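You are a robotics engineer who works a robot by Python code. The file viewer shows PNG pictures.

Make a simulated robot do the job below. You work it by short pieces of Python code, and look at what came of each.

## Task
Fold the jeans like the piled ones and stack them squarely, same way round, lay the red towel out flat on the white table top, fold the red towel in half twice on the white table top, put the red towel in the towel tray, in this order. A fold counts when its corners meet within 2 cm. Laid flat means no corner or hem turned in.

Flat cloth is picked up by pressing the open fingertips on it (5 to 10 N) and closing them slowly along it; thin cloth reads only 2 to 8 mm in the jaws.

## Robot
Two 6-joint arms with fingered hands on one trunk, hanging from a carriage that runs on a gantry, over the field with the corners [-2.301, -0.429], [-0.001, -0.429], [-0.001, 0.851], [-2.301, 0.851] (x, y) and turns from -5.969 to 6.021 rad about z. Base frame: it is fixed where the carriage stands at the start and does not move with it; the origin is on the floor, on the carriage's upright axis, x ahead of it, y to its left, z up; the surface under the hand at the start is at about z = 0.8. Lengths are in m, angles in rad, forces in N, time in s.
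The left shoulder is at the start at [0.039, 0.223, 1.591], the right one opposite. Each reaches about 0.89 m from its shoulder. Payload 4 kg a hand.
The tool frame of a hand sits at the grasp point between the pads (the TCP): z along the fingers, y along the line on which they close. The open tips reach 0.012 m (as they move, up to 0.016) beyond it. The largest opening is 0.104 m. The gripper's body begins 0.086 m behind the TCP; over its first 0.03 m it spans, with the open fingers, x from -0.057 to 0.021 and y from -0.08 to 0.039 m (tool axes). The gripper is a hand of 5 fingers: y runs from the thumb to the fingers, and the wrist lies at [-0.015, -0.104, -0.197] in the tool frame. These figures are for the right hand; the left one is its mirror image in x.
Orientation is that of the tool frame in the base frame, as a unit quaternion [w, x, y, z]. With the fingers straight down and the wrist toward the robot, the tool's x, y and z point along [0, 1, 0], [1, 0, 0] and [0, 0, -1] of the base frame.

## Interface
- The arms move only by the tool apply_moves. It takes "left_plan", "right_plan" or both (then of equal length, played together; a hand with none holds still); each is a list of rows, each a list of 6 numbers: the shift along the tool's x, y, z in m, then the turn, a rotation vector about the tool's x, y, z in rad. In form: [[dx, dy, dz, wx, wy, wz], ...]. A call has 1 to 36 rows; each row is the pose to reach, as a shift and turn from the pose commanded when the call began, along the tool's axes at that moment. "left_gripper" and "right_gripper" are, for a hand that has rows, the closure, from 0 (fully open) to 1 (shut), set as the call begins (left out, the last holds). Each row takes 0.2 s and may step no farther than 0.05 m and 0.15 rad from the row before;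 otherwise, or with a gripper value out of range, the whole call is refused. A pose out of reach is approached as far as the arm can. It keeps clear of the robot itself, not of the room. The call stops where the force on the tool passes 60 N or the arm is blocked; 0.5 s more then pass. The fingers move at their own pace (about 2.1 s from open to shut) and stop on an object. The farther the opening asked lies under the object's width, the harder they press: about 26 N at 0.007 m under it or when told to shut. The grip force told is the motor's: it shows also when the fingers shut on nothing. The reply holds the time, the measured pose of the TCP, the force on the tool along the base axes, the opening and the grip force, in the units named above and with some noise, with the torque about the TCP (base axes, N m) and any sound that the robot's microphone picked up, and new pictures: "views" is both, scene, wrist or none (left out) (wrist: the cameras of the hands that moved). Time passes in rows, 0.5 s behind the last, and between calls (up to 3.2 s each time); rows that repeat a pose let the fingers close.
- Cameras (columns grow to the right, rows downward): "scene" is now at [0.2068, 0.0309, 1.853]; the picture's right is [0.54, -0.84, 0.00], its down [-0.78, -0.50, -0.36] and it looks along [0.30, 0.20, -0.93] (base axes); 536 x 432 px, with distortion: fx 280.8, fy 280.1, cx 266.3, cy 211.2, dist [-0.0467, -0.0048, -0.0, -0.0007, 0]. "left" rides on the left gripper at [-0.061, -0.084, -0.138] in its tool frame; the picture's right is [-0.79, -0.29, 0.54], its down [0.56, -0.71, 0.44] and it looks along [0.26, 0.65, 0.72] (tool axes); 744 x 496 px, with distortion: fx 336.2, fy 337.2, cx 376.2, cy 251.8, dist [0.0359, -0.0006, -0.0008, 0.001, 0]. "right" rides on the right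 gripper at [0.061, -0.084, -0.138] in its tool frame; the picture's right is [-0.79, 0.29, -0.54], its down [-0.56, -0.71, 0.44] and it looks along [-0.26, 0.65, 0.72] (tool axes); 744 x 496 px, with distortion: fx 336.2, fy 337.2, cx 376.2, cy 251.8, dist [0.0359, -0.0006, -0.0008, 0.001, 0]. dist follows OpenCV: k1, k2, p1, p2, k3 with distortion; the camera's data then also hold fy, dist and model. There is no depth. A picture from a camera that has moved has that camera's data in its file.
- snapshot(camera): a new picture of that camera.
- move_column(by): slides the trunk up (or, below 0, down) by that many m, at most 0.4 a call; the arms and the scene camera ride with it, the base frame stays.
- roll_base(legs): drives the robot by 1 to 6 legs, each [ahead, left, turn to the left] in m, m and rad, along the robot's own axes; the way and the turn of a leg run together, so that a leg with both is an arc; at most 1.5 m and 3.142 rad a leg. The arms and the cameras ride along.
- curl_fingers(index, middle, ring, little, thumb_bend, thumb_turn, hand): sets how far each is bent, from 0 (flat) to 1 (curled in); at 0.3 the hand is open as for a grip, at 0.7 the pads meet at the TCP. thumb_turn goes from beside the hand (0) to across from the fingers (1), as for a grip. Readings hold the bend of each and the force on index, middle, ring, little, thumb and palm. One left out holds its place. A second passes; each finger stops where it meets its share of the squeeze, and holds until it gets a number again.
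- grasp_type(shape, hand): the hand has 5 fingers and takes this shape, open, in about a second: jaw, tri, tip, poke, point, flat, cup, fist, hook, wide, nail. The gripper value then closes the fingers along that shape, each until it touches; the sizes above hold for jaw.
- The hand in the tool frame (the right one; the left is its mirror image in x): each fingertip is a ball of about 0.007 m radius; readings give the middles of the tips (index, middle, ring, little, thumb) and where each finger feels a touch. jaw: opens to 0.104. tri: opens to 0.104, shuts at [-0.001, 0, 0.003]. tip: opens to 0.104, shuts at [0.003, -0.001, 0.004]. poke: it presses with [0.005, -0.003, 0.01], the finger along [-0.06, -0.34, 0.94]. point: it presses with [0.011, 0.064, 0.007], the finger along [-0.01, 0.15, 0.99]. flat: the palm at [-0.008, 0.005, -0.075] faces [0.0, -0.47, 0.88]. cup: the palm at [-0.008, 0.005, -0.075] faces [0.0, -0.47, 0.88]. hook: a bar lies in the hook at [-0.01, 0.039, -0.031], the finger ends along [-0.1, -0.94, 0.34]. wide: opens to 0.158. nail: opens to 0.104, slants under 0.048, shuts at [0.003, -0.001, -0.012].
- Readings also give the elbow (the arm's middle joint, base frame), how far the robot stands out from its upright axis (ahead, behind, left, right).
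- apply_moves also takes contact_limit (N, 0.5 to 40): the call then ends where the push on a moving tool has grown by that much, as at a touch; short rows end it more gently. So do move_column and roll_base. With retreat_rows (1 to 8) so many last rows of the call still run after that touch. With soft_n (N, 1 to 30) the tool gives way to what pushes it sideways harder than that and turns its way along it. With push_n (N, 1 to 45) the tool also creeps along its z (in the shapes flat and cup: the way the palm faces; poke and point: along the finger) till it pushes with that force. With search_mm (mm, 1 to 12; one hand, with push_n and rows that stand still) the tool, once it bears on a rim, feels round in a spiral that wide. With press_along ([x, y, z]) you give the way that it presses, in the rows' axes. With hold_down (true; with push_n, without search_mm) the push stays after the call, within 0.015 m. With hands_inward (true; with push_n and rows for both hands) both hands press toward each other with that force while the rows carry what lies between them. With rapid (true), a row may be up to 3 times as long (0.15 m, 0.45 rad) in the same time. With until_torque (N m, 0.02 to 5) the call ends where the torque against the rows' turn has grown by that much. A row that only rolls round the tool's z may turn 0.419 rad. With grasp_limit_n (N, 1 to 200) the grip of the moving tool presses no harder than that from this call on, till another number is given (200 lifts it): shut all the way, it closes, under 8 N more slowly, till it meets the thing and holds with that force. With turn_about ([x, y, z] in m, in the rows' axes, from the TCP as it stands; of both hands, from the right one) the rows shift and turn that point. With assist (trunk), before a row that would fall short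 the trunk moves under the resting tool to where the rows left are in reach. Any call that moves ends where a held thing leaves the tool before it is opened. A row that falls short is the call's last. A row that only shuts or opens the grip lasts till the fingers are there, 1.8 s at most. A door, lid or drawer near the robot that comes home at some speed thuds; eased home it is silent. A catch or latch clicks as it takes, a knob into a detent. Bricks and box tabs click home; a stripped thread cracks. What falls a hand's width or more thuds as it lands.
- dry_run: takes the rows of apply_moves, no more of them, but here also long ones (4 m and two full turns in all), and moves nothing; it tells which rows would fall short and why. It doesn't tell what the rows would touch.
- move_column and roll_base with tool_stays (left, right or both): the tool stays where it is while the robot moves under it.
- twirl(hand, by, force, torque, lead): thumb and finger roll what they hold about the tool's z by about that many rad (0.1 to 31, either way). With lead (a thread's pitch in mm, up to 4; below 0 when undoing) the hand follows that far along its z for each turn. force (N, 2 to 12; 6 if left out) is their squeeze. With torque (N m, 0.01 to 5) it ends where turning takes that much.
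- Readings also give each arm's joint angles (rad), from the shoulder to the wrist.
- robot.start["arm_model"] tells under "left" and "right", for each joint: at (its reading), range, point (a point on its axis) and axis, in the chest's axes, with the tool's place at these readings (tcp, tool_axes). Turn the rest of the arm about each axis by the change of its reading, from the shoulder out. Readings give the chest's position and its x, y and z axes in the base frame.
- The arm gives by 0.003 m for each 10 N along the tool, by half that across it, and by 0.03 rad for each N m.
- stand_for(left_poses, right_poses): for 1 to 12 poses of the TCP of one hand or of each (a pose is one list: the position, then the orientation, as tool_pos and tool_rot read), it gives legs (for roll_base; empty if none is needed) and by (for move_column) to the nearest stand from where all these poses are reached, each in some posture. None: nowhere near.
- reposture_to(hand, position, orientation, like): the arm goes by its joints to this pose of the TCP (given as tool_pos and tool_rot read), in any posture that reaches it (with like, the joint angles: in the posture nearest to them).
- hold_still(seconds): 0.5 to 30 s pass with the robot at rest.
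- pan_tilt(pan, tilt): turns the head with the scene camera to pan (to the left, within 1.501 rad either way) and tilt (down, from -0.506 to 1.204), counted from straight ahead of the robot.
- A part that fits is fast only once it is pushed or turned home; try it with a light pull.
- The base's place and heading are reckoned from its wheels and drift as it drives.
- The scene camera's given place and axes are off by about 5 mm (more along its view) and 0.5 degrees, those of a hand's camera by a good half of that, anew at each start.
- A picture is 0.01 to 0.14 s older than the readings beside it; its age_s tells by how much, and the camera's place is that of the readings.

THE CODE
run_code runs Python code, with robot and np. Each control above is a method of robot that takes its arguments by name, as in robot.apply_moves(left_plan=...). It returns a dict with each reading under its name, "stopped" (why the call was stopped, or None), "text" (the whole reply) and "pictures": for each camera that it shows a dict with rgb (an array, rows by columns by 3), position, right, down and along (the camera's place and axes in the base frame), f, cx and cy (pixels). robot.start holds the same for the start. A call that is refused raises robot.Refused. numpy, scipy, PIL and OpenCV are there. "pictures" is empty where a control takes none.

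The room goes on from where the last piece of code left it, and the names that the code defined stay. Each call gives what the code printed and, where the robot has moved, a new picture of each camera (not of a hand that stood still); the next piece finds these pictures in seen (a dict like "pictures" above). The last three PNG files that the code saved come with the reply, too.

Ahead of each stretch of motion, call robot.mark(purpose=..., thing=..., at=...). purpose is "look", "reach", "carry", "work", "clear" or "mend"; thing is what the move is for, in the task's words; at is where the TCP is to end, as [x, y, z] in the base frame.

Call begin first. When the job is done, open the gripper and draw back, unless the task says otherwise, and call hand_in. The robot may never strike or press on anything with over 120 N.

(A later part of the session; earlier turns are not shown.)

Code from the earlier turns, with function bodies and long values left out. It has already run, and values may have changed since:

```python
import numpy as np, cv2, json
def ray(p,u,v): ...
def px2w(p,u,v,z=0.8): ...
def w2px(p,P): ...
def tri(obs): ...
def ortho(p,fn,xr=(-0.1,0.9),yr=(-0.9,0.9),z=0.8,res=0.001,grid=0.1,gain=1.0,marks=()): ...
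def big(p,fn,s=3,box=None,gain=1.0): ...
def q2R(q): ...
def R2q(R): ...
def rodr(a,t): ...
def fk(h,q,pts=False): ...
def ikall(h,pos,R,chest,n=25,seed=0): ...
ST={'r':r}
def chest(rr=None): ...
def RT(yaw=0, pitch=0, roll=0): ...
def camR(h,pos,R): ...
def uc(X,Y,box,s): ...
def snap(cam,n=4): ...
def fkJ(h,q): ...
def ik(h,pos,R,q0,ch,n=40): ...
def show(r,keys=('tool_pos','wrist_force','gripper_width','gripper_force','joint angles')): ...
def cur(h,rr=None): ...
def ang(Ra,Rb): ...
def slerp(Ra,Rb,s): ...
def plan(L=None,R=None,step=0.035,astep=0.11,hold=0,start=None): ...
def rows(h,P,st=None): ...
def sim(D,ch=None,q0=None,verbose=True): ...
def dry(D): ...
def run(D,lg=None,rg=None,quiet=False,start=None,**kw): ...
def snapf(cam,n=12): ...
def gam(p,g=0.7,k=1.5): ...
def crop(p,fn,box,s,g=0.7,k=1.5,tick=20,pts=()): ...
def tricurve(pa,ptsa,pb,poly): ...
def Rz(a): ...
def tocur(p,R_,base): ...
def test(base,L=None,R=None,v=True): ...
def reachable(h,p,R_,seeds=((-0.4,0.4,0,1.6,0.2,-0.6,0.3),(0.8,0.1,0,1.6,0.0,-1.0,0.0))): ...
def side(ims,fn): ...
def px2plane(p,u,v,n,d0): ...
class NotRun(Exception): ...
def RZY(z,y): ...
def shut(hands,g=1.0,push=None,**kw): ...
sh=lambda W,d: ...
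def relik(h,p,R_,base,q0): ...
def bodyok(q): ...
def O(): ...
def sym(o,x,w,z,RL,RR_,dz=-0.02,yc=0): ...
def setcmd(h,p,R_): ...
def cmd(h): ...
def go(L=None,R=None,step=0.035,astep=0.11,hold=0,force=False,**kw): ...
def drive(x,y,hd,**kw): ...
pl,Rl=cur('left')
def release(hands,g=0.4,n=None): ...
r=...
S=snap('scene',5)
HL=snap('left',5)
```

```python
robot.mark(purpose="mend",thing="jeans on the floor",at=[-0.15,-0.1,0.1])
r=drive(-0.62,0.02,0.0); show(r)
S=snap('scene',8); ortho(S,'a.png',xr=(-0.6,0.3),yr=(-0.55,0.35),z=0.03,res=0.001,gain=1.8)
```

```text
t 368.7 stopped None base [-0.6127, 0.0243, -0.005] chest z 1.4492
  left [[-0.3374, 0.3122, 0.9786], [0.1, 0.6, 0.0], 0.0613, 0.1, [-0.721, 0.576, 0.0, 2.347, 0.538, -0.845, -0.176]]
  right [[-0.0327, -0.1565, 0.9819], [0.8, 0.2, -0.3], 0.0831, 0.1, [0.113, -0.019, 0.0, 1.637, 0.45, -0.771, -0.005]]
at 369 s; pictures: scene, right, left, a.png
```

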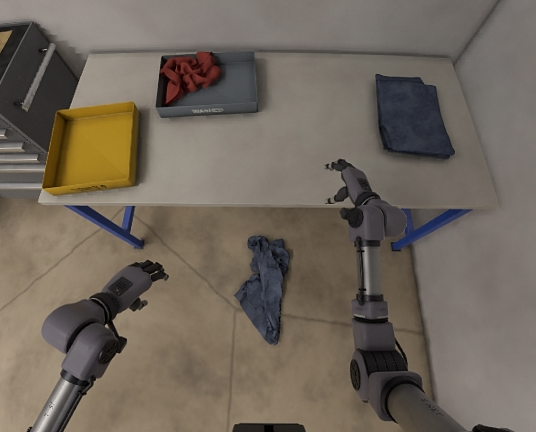

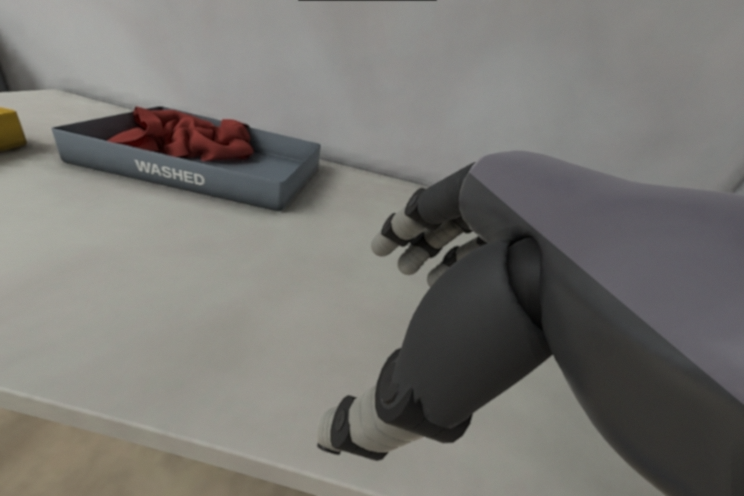

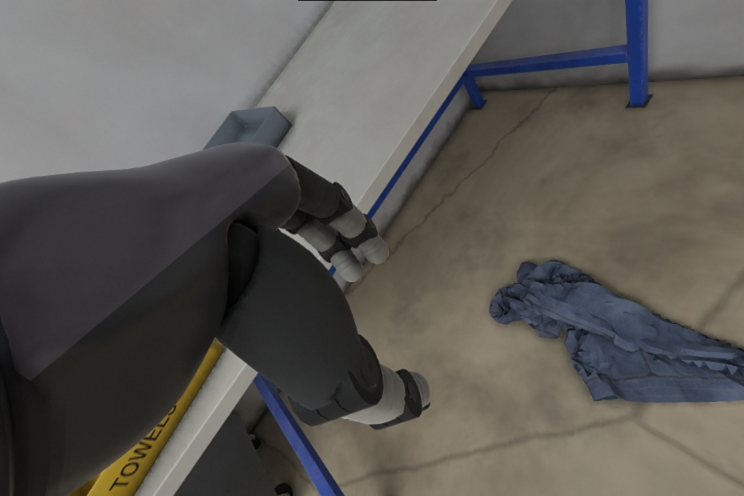

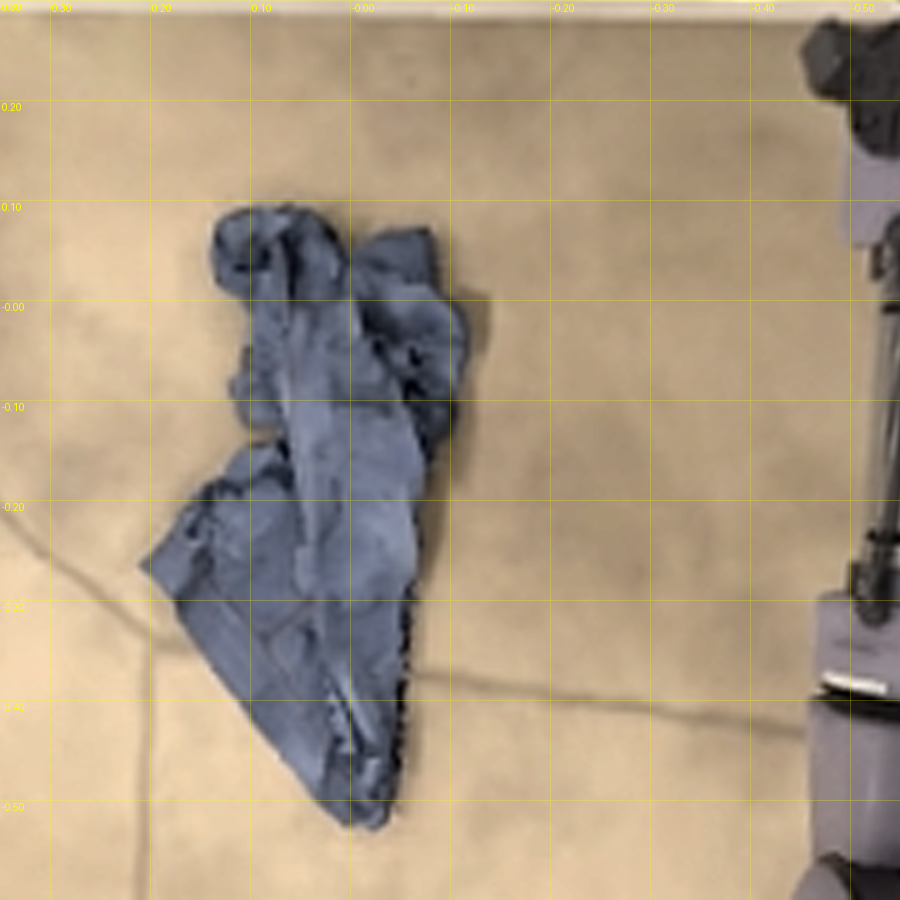

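```python
print(ST['r']['trunk travel left (down, up)'])
ch=(np.zeros(3),np.eye(3))
def sols(h,p,R_):
    out=[]
    for s in ((-0.3,0.1,0,1.0,0.2,-0.4,-0.3),(-0.3,0.1,0,0.9,1.2,-0.4,-1.3),(-0.3,0.1,0,0.9,0.0,0.3,0.0)):
        q,e=ik(h,p,R_,s,ch,n=40)
        if e<1.5e-3 and q[3]>0.25: return q
for yaw,pit in ((0,0),(0,-10),(30,0),(30,10),(60,0),(60,12),(90,10)):
    print('yaw',yaw,'pitch',pit,' y=-.1 -.15 -.2 -.25 -.3  (q1,q3,q4,q5)')
    for x in (0.4,0.3,0.2,0.1):
        s='%.1f '%x
        for y in (-0.1,-0.15,-0.2,-0.25,-0.3):
            q=sols('right',[x,y,-0.812],RT(yaw,pit)); s+=' | '+('%4.1f %3.1f %4.1f %4.1f'%(q[1],q[3],q[4],q[5]) if q is not None else ' '*18)
        print(s)
```

```text
[-0.623, 0.177]
yaw 0 pitch 0  y=-.1 -.15 -.2 -.25 -.3  (q1,q3,q4,q5)
0.4  |                    | -0.1 0.3  1.7  0.1 | -0.1 0.3  1.1  0.1 |  0.0 0.3  1.2 -0.0 |                   
0.3  |                    |                    |                    |                    |  0.1 0.8  0.6 -0.1
0.2  | -0.1 1.0  2.2  0.1 |                    |                    |                    |  0.1 1.0  0.8 -0.1
0.1  | -0.3 1.0  0.6  0.2 | -0.2 1.0  0.5  0.2 | -0.1 1.0  0.3  0.2 | -0.0 0.9  0.1  0.2 |  0.3 1.0  2.6 -0.2
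yaw 0 pitch -10  y=-.1 -.15 -.2 -.25 -.3  (q1,q3,q4,q5)
0.4  |                    |                    |                    |                    |                   
0.3  | -0.2 0.4 -1.8 -0.1 | -0.1 0.5 -1.4 -0.1 | -0.1 0.6 -0.6 -0.1 | -0.0 0.7 -0.1 -0.2 |  0.1 0.8  0.2 -0.3
0.2  | -0.1 0.7 -2.0 -0.1 | -0.1 0.8 -1.9 -0.1 |                    | -0.0 0.9 -0.2 -0.2 |  0.1 1.0  0.2 -0.2
0.1  |                    |                    |                    |                    |  0.1 1.1  0.3 -0.1
yaw 30 pitch 0  y=-.1 -.15 -.2 -.25 -.3  (q1,q3,q4,q5)
0.4  |                    |                    |                    |                    |                   
0.3  | -0.2 0.8  0.7 -0.3 | -0.1 0.9  0.8 -0.3 |  0.0 0.9  0.9 -0.4 |  0.1 0.9  1.1 -0.4 |  0.2 0.8  1.3 -0.5
0.2  | -0.2 1.0  0.8 -0.3 | -0.1 1.1  0.9 -0.3 |  0.0 1.1  1.0 -0.4 |  0.1 1.1  1.2 -0.4 |  0.2 1.0  1.4 -0.5
0.1  | -0.1 1.1  1.2 -0.3 | -0.0 1.2  1.3 -0.3 |  0.1 1.2  1.4 -0.3 |  0.2 1.1  1.6 -0.4 |  0.3 1.0  1.8 -0.4
yaw 30 pitch 10  y=-.1 -.15 -.2 -.25 -.3  (q1,q3,q4,q5)
0.4  |                    |                    |                    |                    |                   
0.3  | -0.1 0.8  1.6 -0.3 |  0.0 0.8  1.6 -0.4 |  0.1 0.8  1.7 -0.5 |  0.2 0.6  1.9 -0.5 |                   
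0.2  | -0.1 1.0  1.7 -0.4 |  0.0 1.0  1.8 -0.4 |  0.1 0.9  1.9 -0.5 |  0.2 0.9  2.0 -0.5 |  0.3 0.7  2.1 -0.6
0.1  | -0.0 0.9  2.2 -0.5 |  0.1 0.9  2.2 -0.5 |  0.2 0.9  2.2 -0.5 |  0.2 0.8  2.3 -0.6 |  0.3 0.6  2.3 -0.8
yaw 60 pitch 0  y=-.1 -.15 -.2 -.25 -.3  (q1,q3,q4,q5)
0.4  |                    |                    |                    |                    |                   
0.3  | -0.1 0.7  0.8 -0.6 | -0.0 0.7  0.9 -0.7 |  0.1 0.7  1.1 -0.7 |  0.2 0.5  1.2 -0.8 |                   
0.2  | -0.1 1.0  0.8 -0.6 | -0.0 1.0  0.9 -0.7 |  0.1 1.0  1.1 -0.7 |  0.2 1.0  1.2 -0.8 |  0.3 0.8  1.3 -0.8
0.1  | -0.1 1.1  0.9 -0.6 | -0.0 1.1  1.0 -0.6 |  0.1 1.1  1.2 -0.7 |  0.2 1.1  1.3 -0.7 |  0.3 1.0  1.5 -0.8
yaw 60 pitch 12  y=-.1 -.15 -.2 -.25 -.3  (q1,q3,q4,q5)
0.4  |                    |                    |                    |                    |                   
0.3  |                    |                    |                    |                    |                   
0.2  | -0.0 0.9  1.4 -0.7 |  0.1 0.8  1.5 -0.8 |  0.2 0.7  1.6 -0.8 |  0.3 0.4  1.7 -0.9 |                   
0.1  |  0.0 1.0  1.5 -0.7 |  0.1 0.9  1.6 -0.8 |  0.2 0.8  1.7 -0.8 |  0.3 0.7  1.8 -0.9 |                   
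yaw 90 pitch 10  y=-.1 -.15 -.2 -.25 -.3  (q1,q3,q4,q5)
0.4  |                    |                    |                    |                    |                   
0.3  |                    |                    |                    |                    |                   
0.2  | -0.0 0.6  1.0 -1.0 |  0.1 0.6  1.1 -1.0 |                    |                    |                   
0.1  | -0.0 0.9  1.0 -1.0 |  0.1 0.9  1.1 -1.0 |  0.1 0.8  1.2 -1.1 |  0.2 0.7  1.3 -1.1 |
at 369 s; pictures: none, as the robot has not moved
```

```python
def rel(p,R_=None):
    cp,cR=chest(); return (cp+cR@np.array(p,float), None if R_ is None else cR@R_)
def torel(p):
    cp,cR=chest(); return cR.T@(np.array(p,float)-cp)
r=drive(-0.535,0.255,-0.838)
r=go(L=[rel([0.2,0.24,-0.66],RT(-50,3))],R=[rel([0.2,-0.24,-0.66],RT(50,3))],lg=0.1,rg=0.1,quiet=True)
r=robot.move_column(by=-0.4); ST['r']=r
r=robot.move_column(by=-0.215); show(r)
S=snap('scene',6); HL=snap('left',5); HR=snap('right',5)
ortho(S,'a.png',xr=(-0.62,-0.1),yr=(-0.2,0.35),z=0.02,res=0.0006,grid=0.05,gain=2.0)
```

```text
t 383.1 stopped None base [-0.5373, 0.2586, -0.836] chest z 0.8356
  left [[-0.2289, 0.2668, 0.1734], [0.4, -0.3, 0.5], 0.0919, 0.1, [-0.614, 0.216, 0.0, 1.815, 0.902, -0.805, -1.211]]
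  right [[-0.5821, -0.0518, 0.1758], [-0.4, 0.5, 0.4], 0.0937, 0.1, [-0.616, 0.22, 0.0, 1.82, 0.894, -0.812, -1.206]]
at 383 s; pictures: scene, right, left, a.png
```

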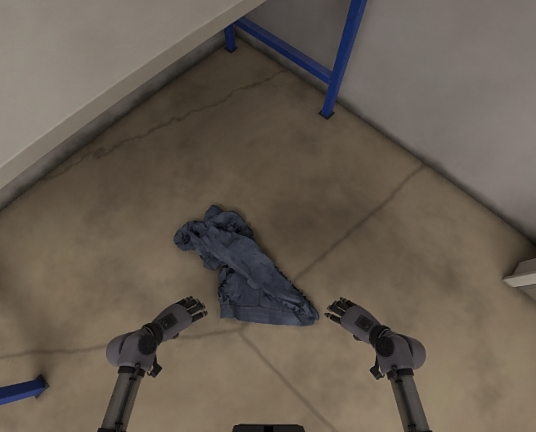

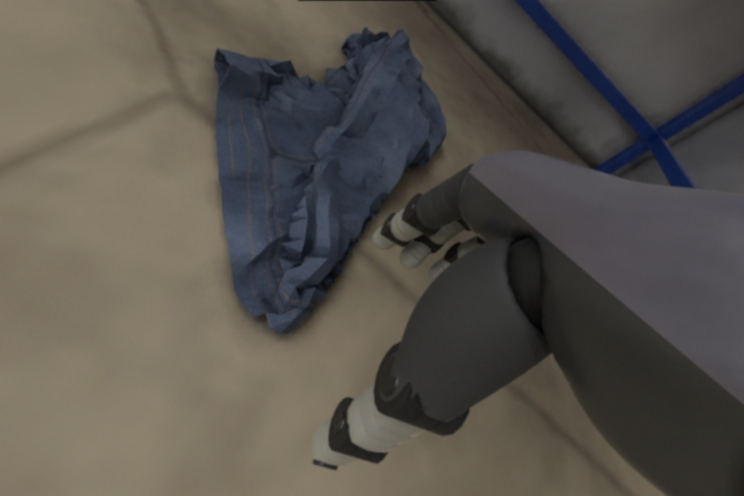

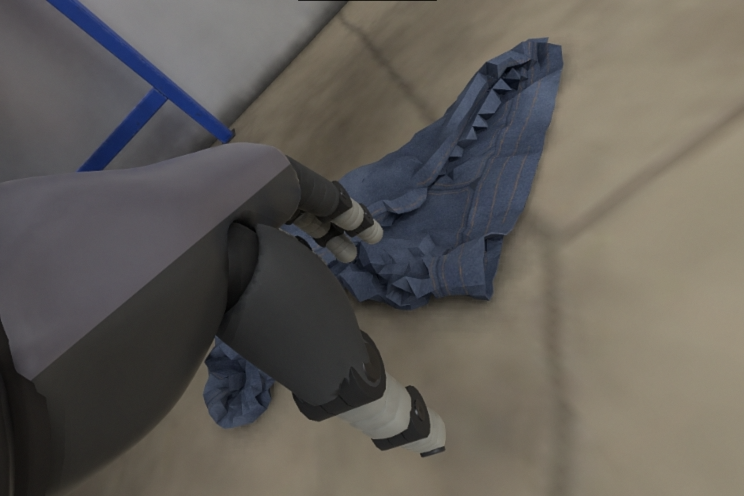

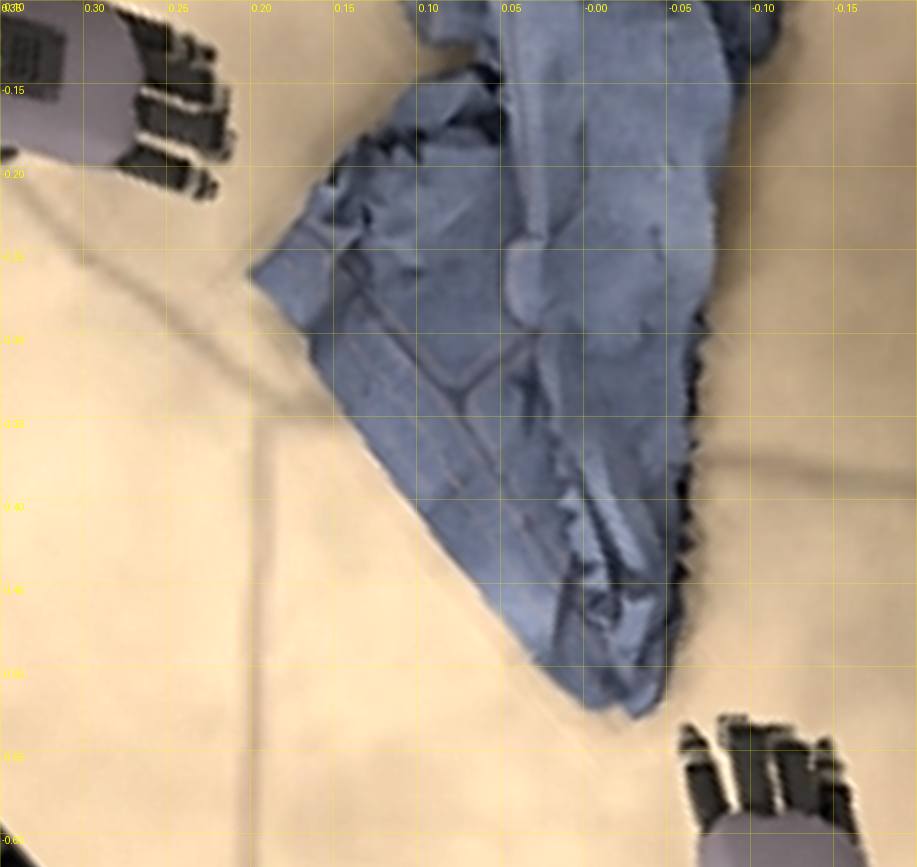

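```python
side([crop(HL,None,(400,200,530,320),6,k=1.9,tick=10),crop(HR,None,(200,30,320,150),6,k=1.9,tick=10)],'a.png')
side([crop(HL,None,(460,20,580,150),6,k=1.9,tick=10),crop(HR,None,(210,210,350,340),6,k=1.9,tick=10)],'b.png')
```

```text
at 383 s; pictures: a.png, b.png
```

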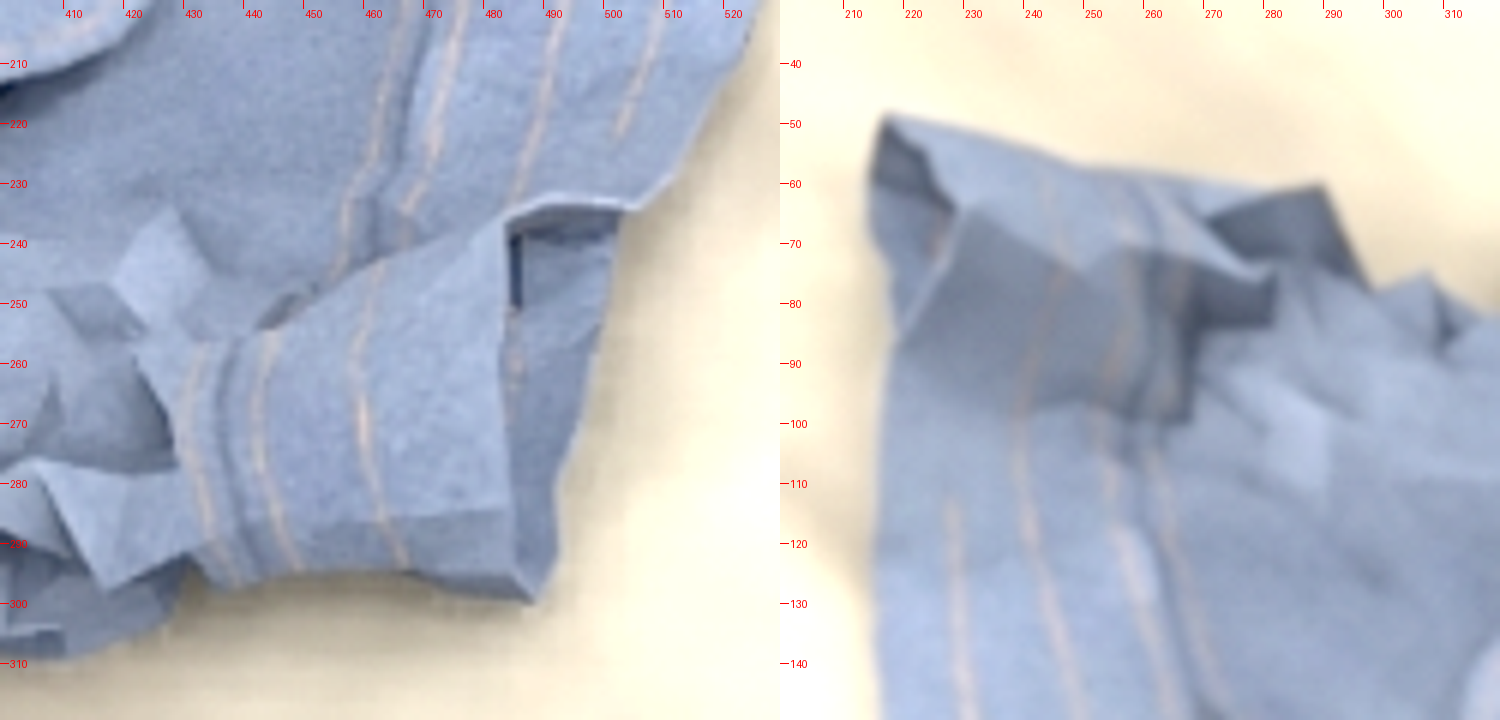

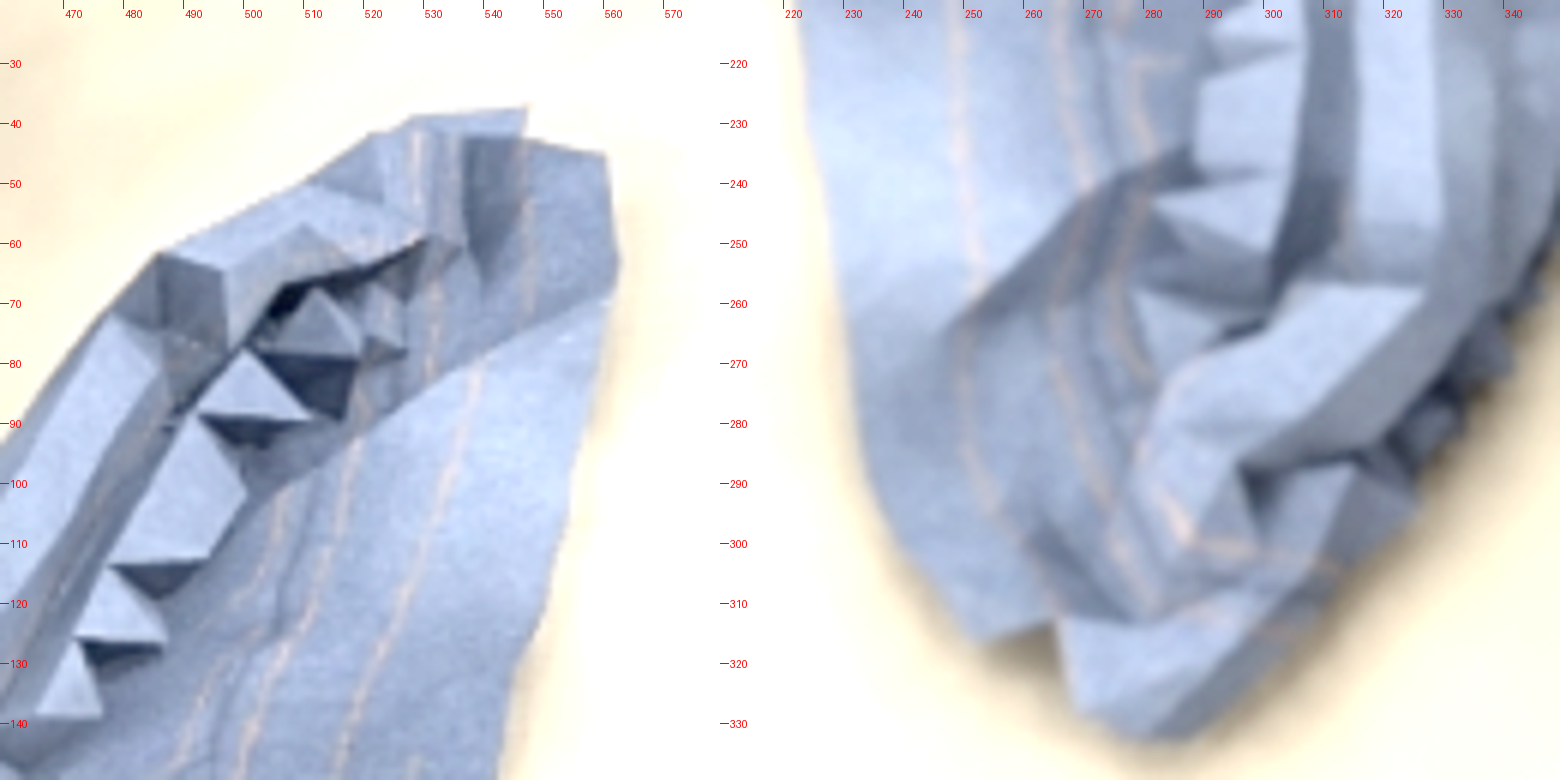

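```python
HL=snap('left');HR=snap('right');S=snap('scene')
crop(HL,'a.png',(0,0,744,496),1.7,tick=40);crop(HR,'b.png',(0,0,744,496),1.7,tick=40);crop(S,'c.png',(0,0,536,432),2,tick=40)
for a,b in [((488,300),(217,49)),((484,236),(230,64)),((504,234),(219,87)),((417,297),(290,60)),((560,45),(253,316)),((547,37),(267,326)),((486,62),(327,257))]:
    X,e=tri([(HL,*a),(HR,*b)]); print(a,b,X.round(3),np.round(e,4),torel(X).round(3))
```

```text
(488, 300) (217, 49) [-0.274  0.209  0.027] [0.004 0.004] [ 0.211  0.164 -0.809]
(484, 236) (230, 64) [-0.31   0.171  0.05 ] [0.001 0.001] [ 0.215  0.112 -0.786]
(504, 234) (219, 87) [-0.328  0.168  0.028] [0.001 0.001] [ 0.206  0.097 -0.808]
(417, 297) (290, 60) [-0.216  0.154  0.038] [0.016 0.016] [ 0.292  0.17  -0.798]
(560, 45) (253, 316) [-0.538 -0.01   0.017] [0.003 0.003] [ 0.196 -0.178 -0.818]
(547, 37) (267, 326) [-0.54  -0.027  0.024] [0.001 0.001] [ 0.208 -0.191 -0.812]
(486, 62) (327, 257) [-0.463 -0.036  0.053] [0.001 0.001] [ 0.266 -0.14  -0.782]
at 383 s; pictures: a.png, b.png, c.png
```

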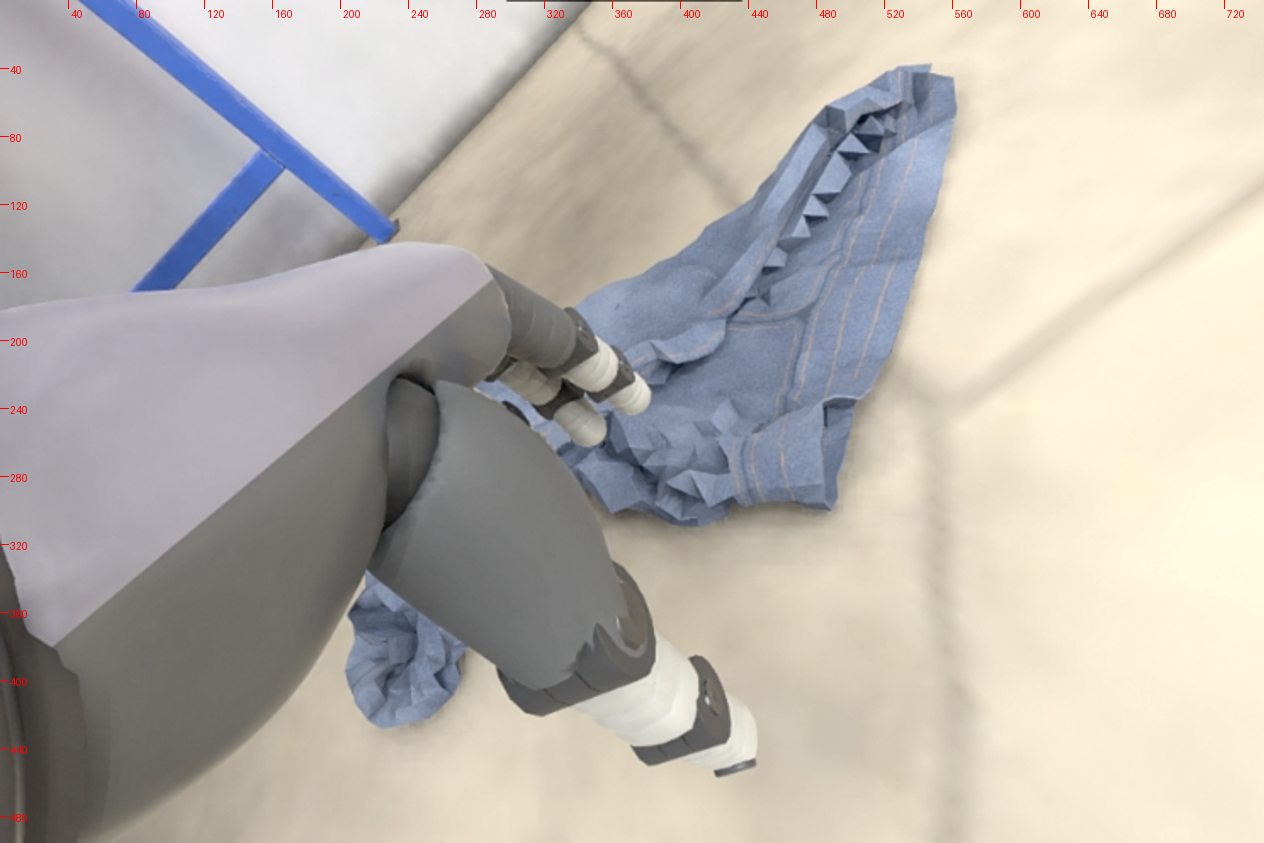

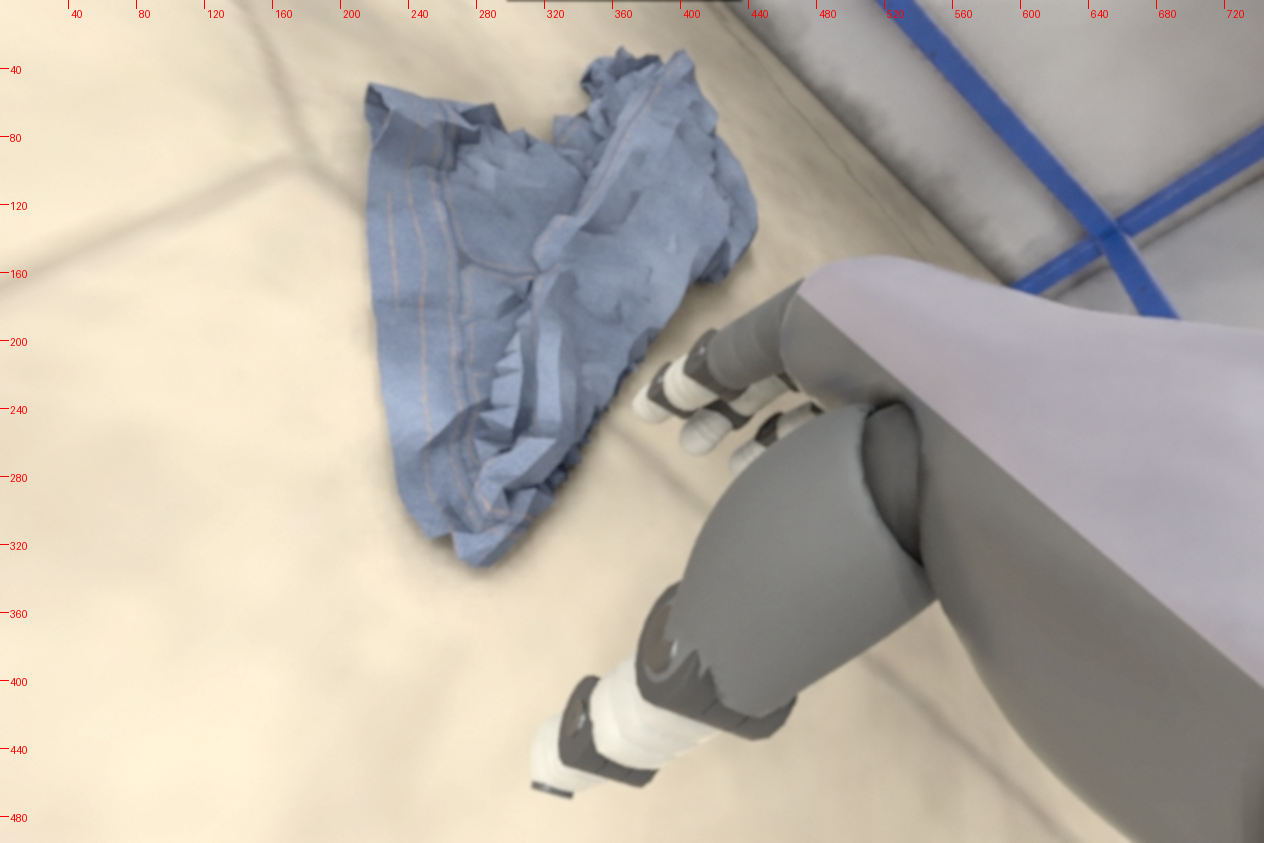

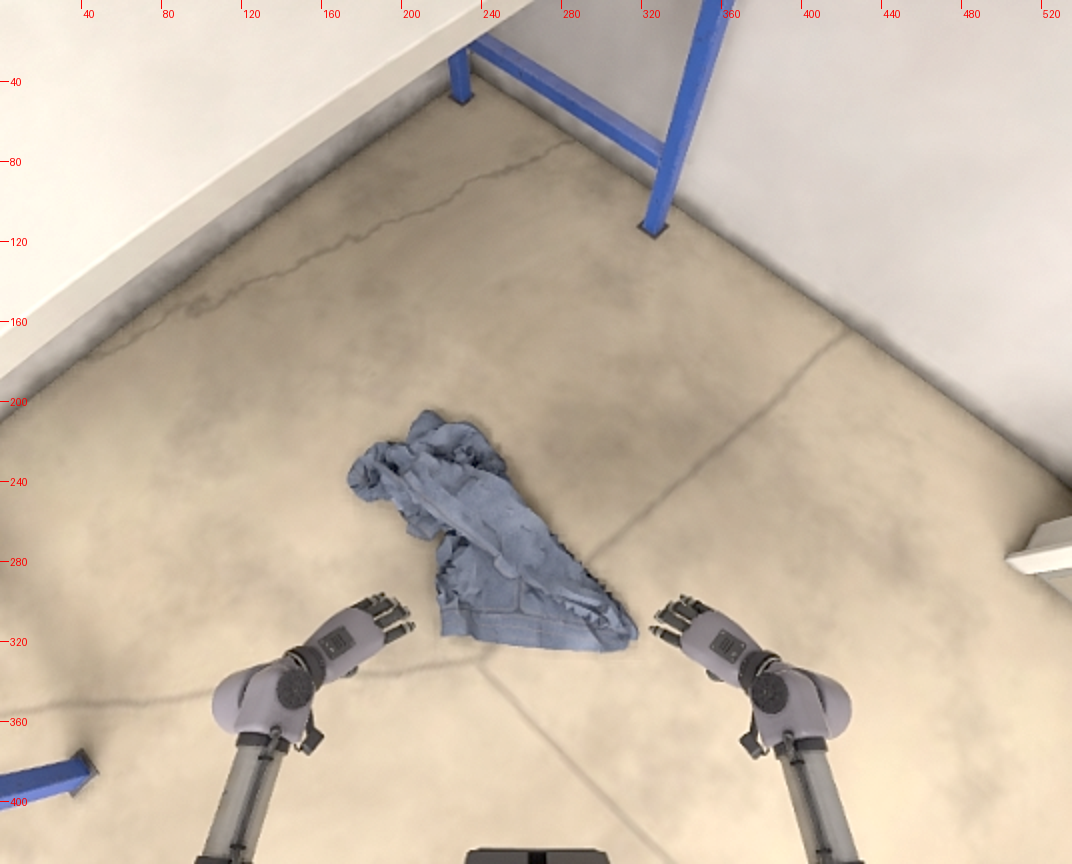

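```python
HL=snap('left',8);HR=snap('right',8)
a=crop(HL,None,(380,200,530,330),5,tick=10); b=crop(HR,None,(195,30,345,160),5,tick=10); side([a,b],'a.png')
a=crop(HL,None,(450,20,580,150),5.5,tick=10); b=crop(HR,None,(215,220,345,350),5.5,tick=10); side([a,b],'b.png')
S=snap('scene',8)
crop(S,'c.png',(160,190,340,340),6,tick=10)
```

```text
at 383 s; pictures: a.png, b.png, c.png
```

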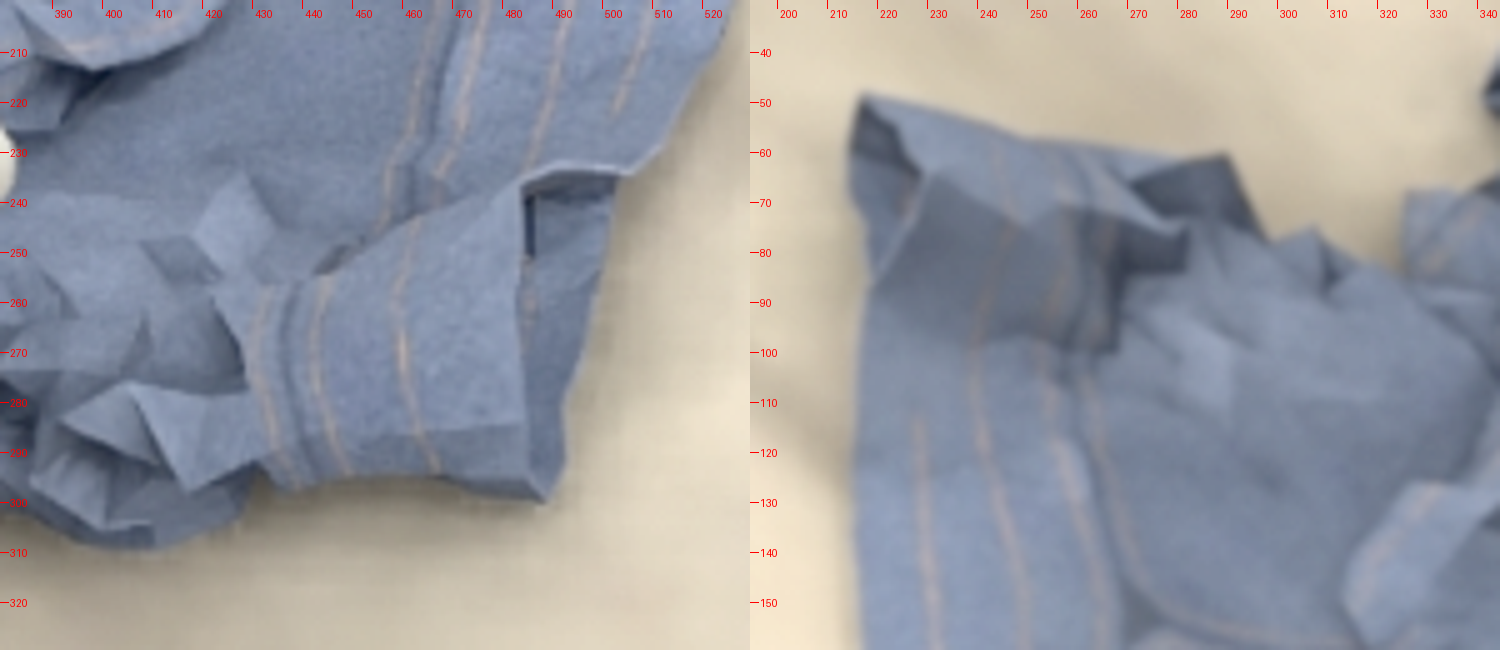

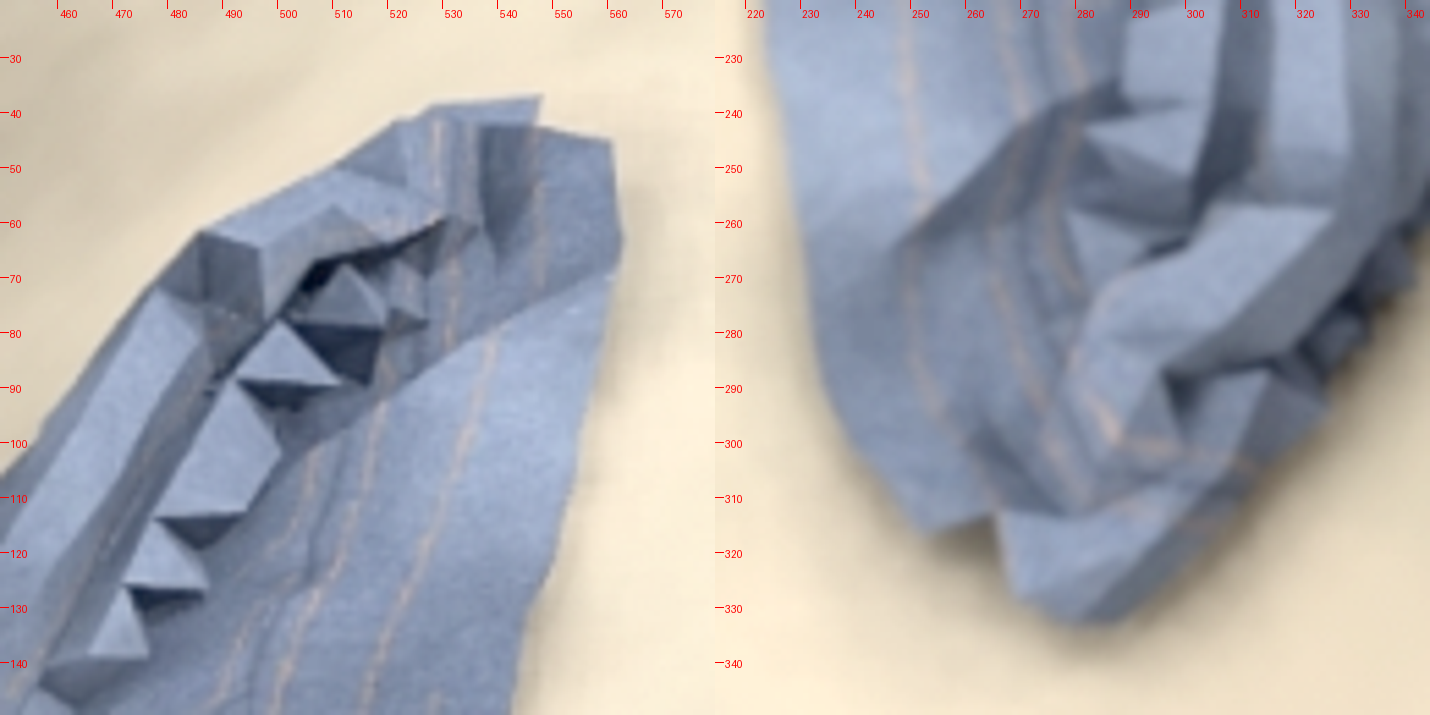

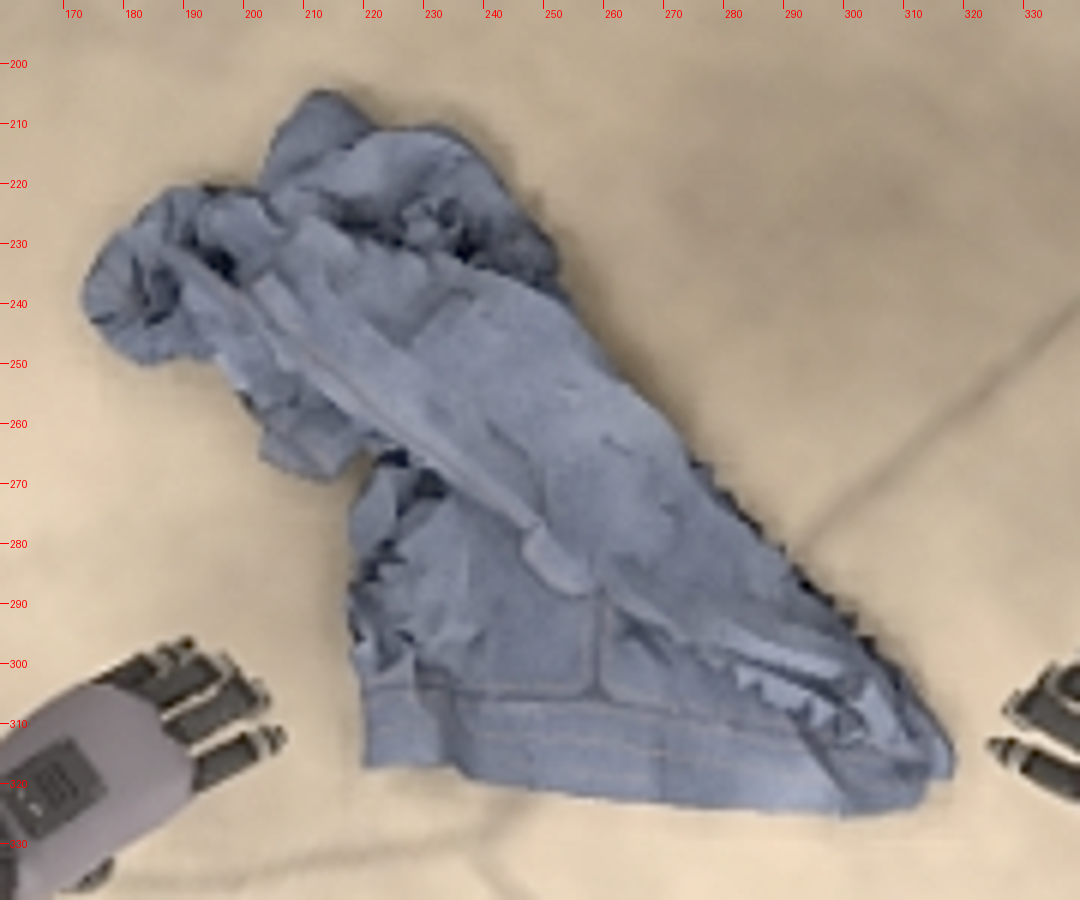

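```python
def relcam(p):
    cp,cR=chest(); o=dict(p); c0=np.array([cp[0],cp[1],0]); 
    o['position']=cR.T@(np.array(p['position'])-c0)
    for k in('right','down','along'): o[k]=cR.T@np.array(p[k])
    return o
rL,rR,rS=relcam(HL),relcam(HR),relcam(S)
ims=[ortho(p,None,(0.14,0.38),(-0.26,0.24),z=0.025,res=0.0004,grid=0.02) for p in (rL,rR,rS)]
ims[0].save('a.png');ims[1].save('b.png');ims[2].save('c.png')
for o in [[(rL,560.5,45),(rR,253,316)],[(rL,547.5,37),(rR,269,327)],[(rL,547.5,37),(rR,265,313)],[(rL,528,38.5),(rR,282,333)],[(rL,528,38.5),(rR,297,312)],[(rL,559,70),(rR,231,278)],[(rL,486,62),(rR,327,257)],[(rL,510,57),(rR,304,256)],[(rL,497,65),(rR,304,256)],[(rS,318.5,319),(rR,282,333)],[(rS,311,324),(rR,253,316)],[(rS,220.5,317),(rR,217,49)],[(rS,220.5,317),(rL,488,300)],[(rS,220.5,304),(rL,437,297)],[(rS,238,319),(rL,504,234)]]:
    X,e=tri(o); print([x[1:] for x in o],X.round(3),np.round(e,4))
```

```text
[(560.5, 45), (253, 316)] [ 0.196 -0.178  0.017] [0.003 0.003]
[(547.5, 37), (269, 327)] [ 0.209 -0.192  0.023] [0.001 0.001]
[(547.5, 37), (265, 313)] [ 0.205 -0.181  0.03 ] [0. 0.]
[(528, 38.5), (282, 333)] [ 0.226 -0.199  0.024] [0.006 0.006]
[(528, 38.5), (297, 312)] [ 0.23  -0.186  0.035] [0.002 0.002]
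[(559, 70), (231, 278)] [ 0.189 -0.138  0.012] [0.001 0.001]
[(486, 62), (327, 257)] [ 0.266 -0.14   0.053] [0.001 0.001]
[(510, 57), (304, 256)] [ 0.24  -0.138  0.051] [0.004 0.004]
[(497, 65), (304, 256)] [ 0.25  -0.134  0.047] [0.002 0.002]
[(318.5, 319), (282, 333)] [ 0.221 -0.193  0.013] [0.005 0.005]
[(311, 324), (253, 316)] [ 0.204 -0.168 -0.006] [0.005 0.005]
[(220.5, 317), (217, 49)] [0.22  0.166 0.026] [0.005 0.005]
[(220.5, 317), (488, 300)] [0.22  0.163 0.01 ] [0.007 0.007]
[(220.5, 304), (437, 297)] [0.268 0.166 0.015] [0.004 0.004]
[(238, 319), (504, 234)] [0.213 0.098 0.024] [0.006 0.006]
at 383 s; pictures: a.png, b.png, c.png
```

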